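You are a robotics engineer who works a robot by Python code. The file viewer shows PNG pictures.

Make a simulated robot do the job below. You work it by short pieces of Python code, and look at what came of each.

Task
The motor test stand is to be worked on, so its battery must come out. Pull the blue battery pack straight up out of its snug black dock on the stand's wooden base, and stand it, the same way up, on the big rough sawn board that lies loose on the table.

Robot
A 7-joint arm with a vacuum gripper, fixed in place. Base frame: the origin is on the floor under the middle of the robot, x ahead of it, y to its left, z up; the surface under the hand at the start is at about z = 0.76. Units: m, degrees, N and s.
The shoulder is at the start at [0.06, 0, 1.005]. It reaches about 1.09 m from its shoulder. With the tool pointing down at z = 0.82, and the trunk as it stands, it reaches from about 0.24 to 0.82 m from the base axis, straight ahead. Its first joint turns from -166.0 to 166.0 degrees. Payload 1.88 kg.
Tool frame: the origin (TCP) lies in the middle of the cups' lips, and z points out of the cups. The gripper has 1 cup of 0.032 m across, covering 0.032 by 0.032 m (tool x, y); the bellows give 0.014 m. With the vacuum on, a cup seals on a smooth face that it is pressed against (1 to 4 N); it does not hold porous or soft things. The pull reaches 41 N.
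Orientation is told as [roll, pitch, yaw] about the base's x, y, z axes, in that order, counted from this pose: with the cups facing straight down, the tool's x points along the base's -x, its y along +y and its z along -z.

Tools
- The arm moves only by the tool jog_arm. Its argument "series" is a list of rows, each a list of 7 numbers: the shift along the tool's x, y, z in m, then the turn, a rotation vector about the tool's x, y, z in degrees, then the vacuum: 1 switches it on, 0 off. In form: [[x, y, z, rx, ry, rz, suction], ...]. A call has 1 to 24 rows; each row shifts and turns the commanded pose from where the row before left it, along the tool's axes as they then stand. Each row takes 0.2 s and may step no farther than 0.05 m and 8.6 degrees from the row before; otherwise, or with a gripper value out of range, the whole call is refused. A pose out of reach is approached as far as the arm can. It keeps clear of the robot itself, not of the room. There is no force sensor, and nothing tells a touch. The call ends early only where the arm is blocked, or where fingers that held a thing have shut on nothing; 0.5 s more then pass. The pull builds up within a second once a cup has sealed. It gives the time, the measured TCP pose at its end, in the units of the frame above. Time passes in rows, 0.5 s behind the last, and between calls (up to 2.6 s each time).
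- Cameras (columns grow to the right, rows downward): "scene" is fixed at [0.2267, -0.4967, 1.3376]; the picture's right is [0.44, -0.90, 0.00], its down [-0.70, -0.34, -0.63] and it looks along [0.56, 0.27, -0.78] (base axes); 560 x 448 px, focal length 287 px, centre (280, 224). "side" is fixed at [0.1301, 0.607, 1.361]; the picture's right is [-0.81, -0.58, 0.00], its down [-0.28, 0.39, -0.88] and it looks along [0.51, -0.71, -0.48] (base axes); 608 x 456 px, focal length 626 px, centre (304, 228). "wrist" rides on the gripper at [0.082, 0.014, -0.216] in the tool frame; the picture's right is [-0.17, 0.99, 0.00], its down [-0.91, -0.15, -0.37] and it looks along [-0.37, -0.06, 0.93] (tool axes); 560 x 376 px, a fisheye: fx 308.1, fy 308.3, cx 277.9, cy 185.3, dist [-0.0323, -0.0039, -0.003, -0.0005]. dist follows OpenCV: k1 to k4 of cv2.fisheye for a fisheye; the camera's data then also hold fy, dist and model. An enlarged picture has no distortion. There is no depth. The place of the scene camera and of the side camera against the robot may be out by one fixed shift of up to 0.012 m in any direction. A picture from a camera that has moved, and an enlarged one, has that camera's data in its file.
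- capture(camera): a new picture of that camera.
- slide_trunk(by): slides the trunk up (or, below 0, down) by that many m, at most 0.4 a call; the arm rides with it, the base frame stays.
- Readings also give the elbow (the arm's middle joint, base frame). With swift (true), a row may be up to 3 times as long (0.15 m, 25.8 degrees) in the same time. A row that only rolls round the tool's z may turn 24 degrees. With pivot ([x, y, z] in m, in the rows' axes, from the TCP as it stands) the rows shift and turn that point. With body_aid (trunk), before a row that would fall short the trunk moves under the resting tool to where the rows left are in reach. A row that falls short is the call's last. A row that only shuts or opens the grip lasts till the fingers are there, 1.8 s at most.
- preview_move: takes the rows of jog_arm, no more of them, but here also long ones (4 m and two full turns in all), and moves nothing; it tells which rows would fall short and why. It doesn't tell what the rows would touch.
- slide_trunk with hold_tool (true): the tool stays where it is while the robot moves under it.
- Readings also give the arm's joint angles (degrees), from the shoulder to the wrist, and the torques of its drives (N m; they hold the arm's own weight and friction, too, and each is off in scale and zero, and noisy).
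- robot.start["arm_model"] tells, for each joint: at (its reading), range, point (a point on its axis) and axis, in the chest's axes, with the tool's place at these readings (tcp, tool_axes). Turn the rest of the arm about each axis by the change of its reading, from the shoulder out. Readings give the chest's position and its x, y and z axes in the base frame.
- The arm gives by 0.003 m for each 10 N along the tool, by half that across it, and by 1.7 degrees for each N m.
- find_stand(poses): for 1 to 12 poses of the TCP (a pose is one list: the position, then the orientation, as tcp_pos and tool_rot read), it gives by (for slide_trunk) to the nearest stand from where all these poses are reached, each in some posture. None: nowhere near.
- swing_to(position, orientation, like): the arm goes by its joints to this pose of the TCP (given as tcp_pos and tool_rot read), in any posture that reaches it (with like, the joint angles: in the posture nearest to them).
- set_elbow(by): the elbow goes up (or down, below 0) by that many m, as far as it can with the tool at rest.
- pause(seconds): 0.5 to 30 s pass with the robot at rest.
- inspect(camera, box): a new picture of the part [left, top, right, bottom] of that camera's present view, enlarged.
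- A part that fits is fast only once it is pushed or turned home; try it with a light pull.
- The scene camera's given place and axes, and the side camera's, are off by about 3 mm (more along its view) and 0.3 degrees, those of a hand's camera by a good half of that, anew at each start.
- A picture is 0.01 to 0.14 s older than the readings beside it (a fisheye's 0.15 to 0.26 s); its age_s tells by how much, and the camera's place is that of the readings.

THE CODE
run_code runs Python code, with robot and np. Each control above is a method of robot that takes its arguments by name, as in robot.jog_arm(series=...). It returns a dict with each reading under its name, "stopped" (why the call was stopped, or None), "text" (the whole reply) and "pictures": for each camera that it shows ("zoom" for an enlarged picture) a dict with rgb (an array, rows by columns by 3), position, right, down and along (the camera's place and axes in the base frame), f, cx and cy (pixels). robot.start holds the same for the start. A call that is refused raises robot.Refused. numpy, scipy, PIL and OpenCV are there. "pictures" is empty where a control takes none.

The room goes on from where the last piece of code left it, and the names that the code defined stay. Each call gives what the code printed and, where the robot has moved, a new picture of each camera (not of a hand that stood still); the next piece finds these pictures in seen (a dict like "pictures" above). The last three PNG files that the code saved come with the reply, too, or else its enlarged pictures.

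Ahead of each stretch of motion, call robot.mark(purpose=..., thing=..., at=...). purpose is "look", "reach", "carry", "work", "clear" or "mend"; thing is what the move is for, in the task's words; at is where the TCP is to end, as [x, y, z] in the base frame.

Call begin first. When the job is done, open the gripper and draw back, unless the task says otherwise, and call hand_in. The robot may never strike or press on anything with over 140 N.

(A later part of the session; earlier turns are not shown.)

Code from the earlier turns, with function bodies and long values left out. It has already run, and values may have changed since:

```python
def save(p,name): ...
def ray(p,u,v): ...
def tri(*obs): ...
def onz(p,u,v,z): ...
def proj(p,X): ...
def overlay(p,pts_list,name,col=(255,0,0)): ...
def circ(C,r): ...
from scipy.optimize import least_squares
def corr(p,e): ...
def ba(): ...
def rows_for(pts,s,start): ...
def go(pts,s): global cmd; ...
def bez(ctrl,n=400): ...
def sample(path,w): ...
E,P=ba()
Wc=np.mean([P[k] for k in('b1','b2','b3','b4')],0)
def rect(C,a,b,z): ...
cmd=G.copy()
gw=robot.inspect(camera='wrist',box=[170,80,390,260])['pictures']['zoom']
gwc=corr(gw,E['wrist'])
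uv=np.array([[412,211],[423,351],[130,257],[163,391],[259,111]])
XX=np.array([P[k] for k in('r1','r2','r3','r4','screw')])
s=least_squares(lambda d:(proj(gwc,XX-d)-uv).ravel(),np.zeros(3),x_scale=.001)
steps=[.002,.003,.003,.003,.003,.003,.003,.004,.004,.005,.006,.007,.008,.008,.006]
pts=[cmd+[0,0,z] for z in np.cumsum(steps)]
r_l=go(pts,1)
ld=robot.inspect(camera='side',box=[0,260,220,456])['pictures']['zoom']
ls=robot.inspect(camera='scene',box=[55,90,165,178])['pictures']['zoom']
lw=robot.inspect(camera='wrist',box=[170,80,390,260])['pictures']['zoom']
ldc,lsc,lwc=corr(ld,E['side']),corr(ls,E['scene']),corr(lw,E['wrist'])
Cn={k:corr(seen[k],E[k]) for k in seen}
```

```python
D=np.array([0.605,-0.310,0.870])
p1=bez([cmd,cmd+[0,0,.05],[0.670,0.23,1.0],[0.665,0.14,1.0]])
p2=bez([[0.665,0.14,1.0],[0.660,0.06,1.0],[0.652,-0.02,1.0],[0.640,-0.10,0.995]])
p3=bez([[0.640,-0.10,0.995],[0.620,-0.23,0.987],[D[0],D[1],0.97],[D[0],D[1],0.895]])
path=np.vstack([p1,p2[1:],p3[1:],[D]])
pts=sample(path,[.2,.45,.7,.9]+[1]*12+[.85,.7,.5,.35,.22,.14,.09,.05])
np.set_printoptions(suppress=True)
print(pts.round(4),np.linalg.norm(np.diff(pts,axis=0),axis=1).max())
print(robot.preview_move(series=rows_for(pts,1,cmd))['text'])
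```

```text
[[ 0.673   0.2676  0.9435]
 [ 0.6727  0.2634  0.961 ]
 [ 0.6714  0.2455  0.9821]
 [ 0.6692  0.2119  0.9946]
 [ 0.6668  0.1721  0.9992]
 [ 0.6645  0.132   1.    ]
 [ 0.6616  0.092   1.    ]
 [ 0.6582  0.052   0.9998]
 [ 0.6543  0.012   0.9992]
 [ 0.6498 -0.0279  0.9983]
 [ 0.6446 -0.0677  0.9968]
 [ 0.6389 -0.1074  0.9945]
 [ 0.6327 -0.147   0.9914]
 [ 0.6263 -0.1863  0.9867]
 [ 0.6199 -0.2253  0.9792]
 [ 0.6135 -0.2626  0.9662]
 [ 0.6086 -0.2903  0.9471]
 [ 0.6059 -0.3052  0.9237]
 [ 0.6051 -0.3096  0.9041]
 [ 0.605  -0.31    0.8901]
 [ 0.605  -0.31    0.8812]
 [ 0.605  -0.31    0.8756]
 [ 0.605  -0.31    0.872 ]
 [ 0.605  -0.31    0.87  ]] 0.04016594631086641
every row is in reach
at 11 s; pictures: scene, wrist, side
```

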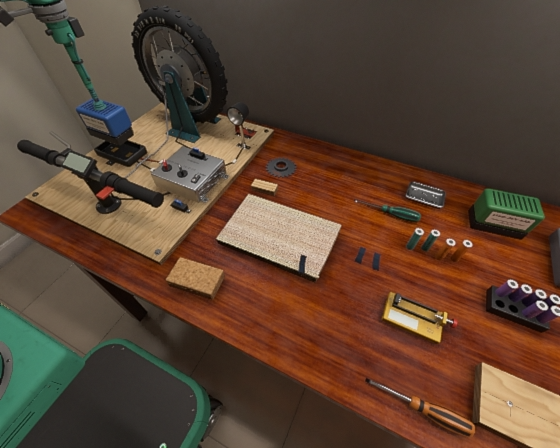

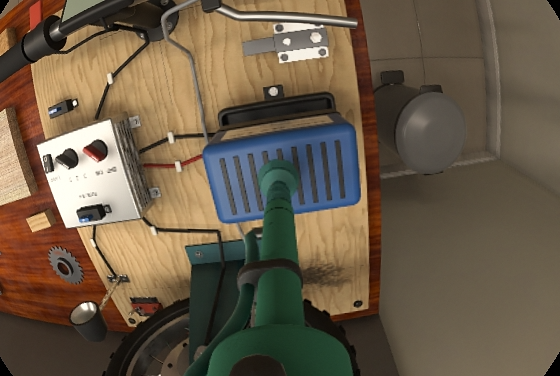

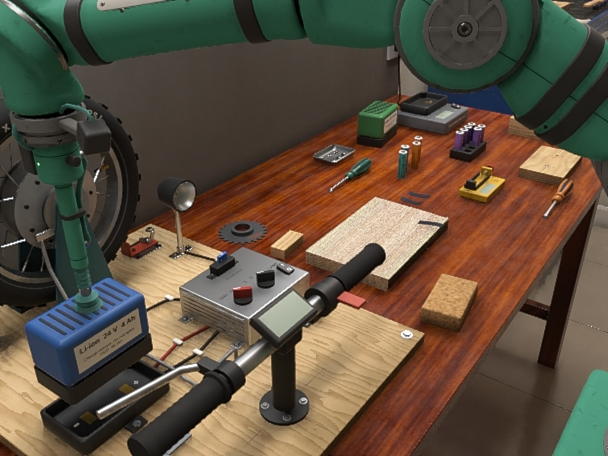

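```python
robot.mark(purpose='carry',thing='blue battery pack',at=[float(x) for x in D])
r_d=go(pts,1)
dd=robot.inspect(camera='side',box=[285,150,475,293])['pictures']['zoom']
ds=robot.inspect(camera='scene',box=[205,170,355,290])['pictures']['zoom']
dw=robot.inspect(camera='wrist',box=[170,80,390,260])['pictures']['zoom']
for n,z in zip('abc',[dd,ds,dw]): save(z,n+'.png')
```

```text
cmd [ 0.605 -0.31   0.87 ]
time: 16.0
tcp_pos: [0.604, -0.3102, 0.8721]
tool_rot: [0.0, 0.1, 0.0]
joint angles: [29.6, 26.9, 19.5, 66.4, -22.7, 79.6, -52.2]
joint torques: [-0.55, 0.76, 3.49, 4.47, 0.16, -0.22, 0.05]
elbow: [0.2868, -0.1272, 1.2916]
joints allow a turn about the tool's z of: [220.0, -120.0]
trunk travel left (down, up): [-0.448, 0.142]
chest position: [-0.0012, 0.0004, 1.0047]
chest axes: [[1.0, 0.0, 0.0005], [0.0, 1.0, -0.0003], [-0.0005, 0.0003, 1.0]]
at 16 s; pictures: scene, wrist, side, a.png, b.png, c.png
```

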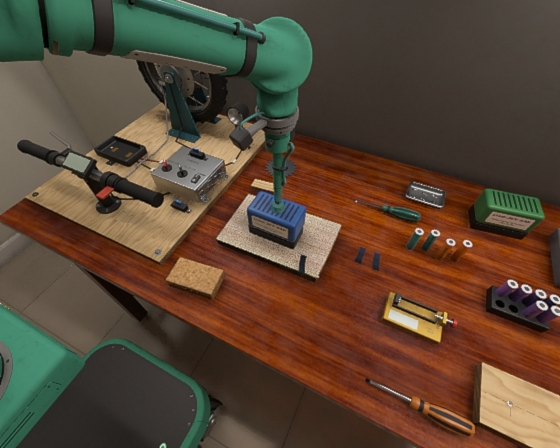

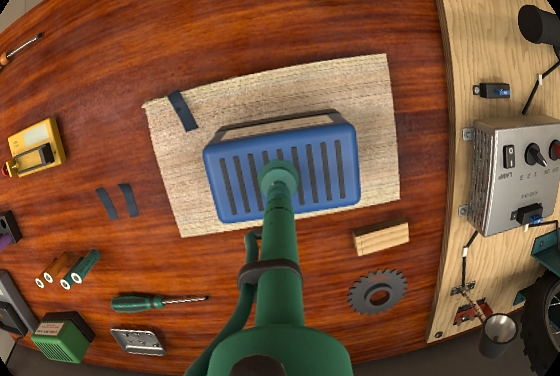

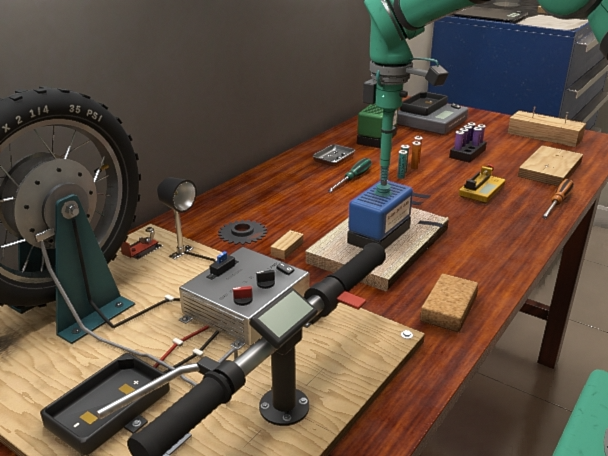

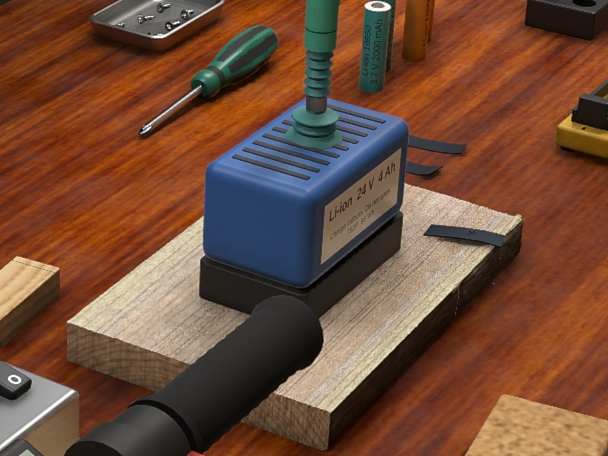

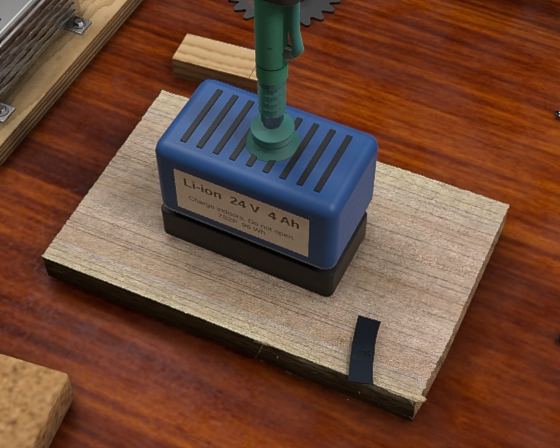

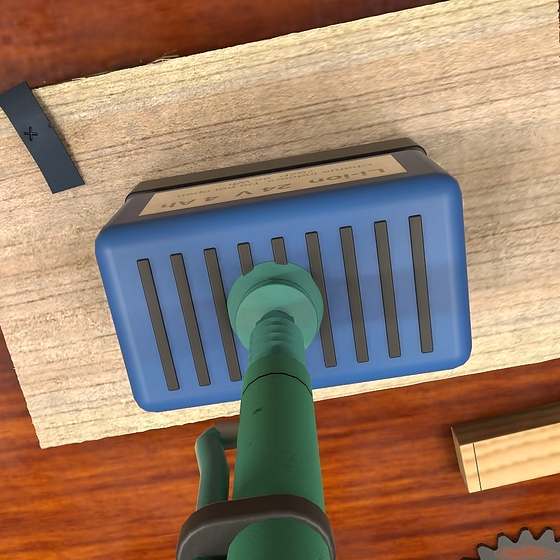

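```python
ddc,dsc=corr(dd,E['side']),corr(ds,E['scene'])
f=tri((ddc,401,249),(dsc,331,297));print('foot',f,'board',Wc)
if abs(f[0][2]-Wc[2])<0.002:
    U=cmd+[0,0,.13]
    robot.mark(purpose='clear',thing='blue battery pack',at=[float(x) for x in U])
    rows=[[0,0,0,0,0,0,0]]*3+[[0,0,-z,0,0,0,0] for z in(.002,.005,.012,.025,.035,.03,.015,.006)]
    r_u=robot.jog_arm(series=rows);cmd=U;print(r_u['text'])
    ed=robot.inspect(camera='side',box=[285,150,475,293])['pictures']['zoom']
    es=robot.inspect(camera='scene',box=[205,170,355,290])['pictures']['zoom']
    ew=robot.inspect(camera='side',box=[0,180,360,456])['pictures']['zoom']
    for n,z in zip('abc',[ed,es,ew]): save(z,n+'.png')
```

```text
foot (array([ 0.571 , -0.365 ,  0.7843]), [0.0006, 0.0006]) board [ 0.60542798 -0.31228461  0.78487985]
time: 19.9
tcp_pos: [0.6048, -0.3081, 1.0021]
tool_rot: [0.0, 0.1, 0.0]
joint angles: [29.5, 27.0, 10.1, 59.9, -30.8, 99.9, -60.2]
joint torques: [-0.35, -24.1, -17.9, -9.0, -0.12, 0.06, -0.02]
elbow: [0.2707, -0.1194, 1.3168]
joints allow a turn about the tool's z of: [230.0, -110.0]
trunk travel left (down, up): [-0.448, 0.142]
chest position: [-0.0004, 0.001, 1.0034]
chest axes: [[1.0, 0.0, -0.0007], [0.0, 1.0, 0.0002], [0.0007, -0.0002, 1.0]]
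at 20 s; pictures: scene, wrist, side, a.png, b.png, c.png
```

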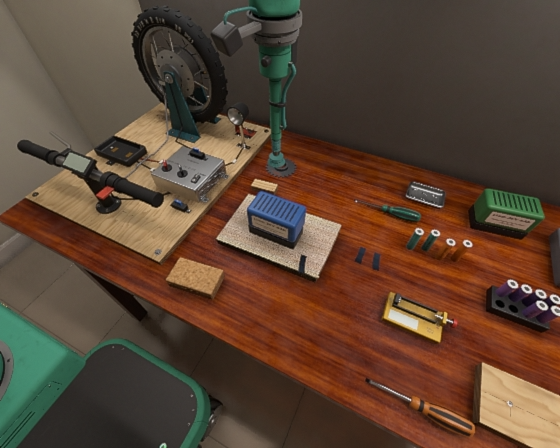

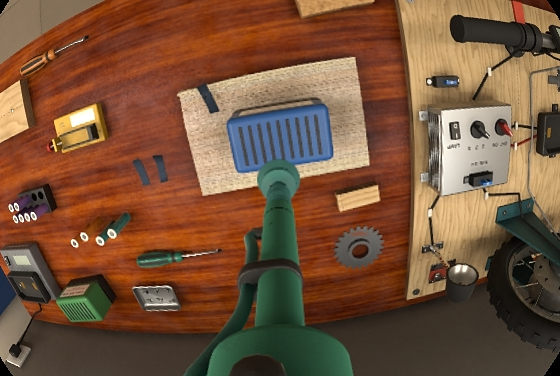

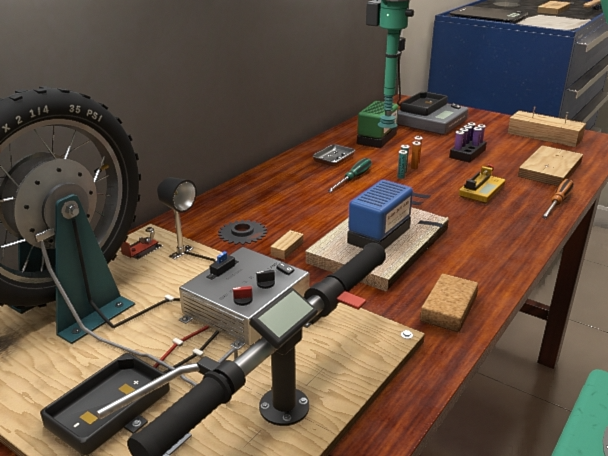

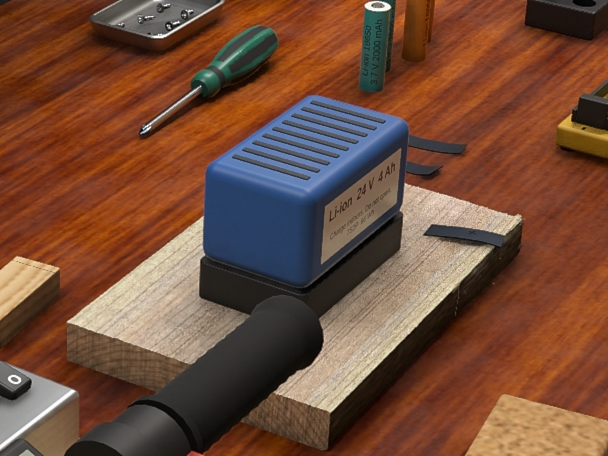

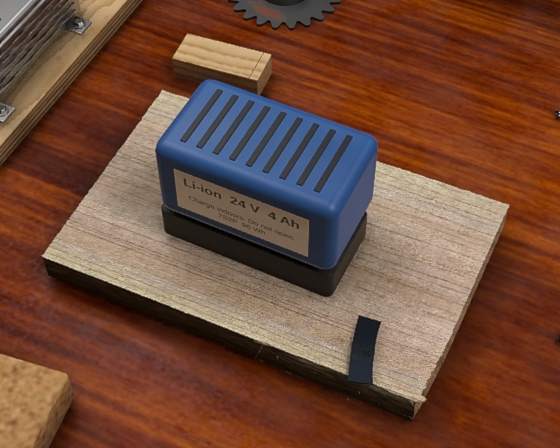

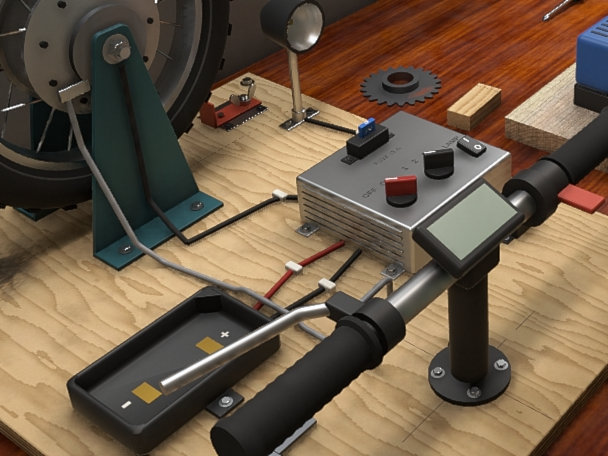

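Request:
hand_in()

```text
Handed in.
```

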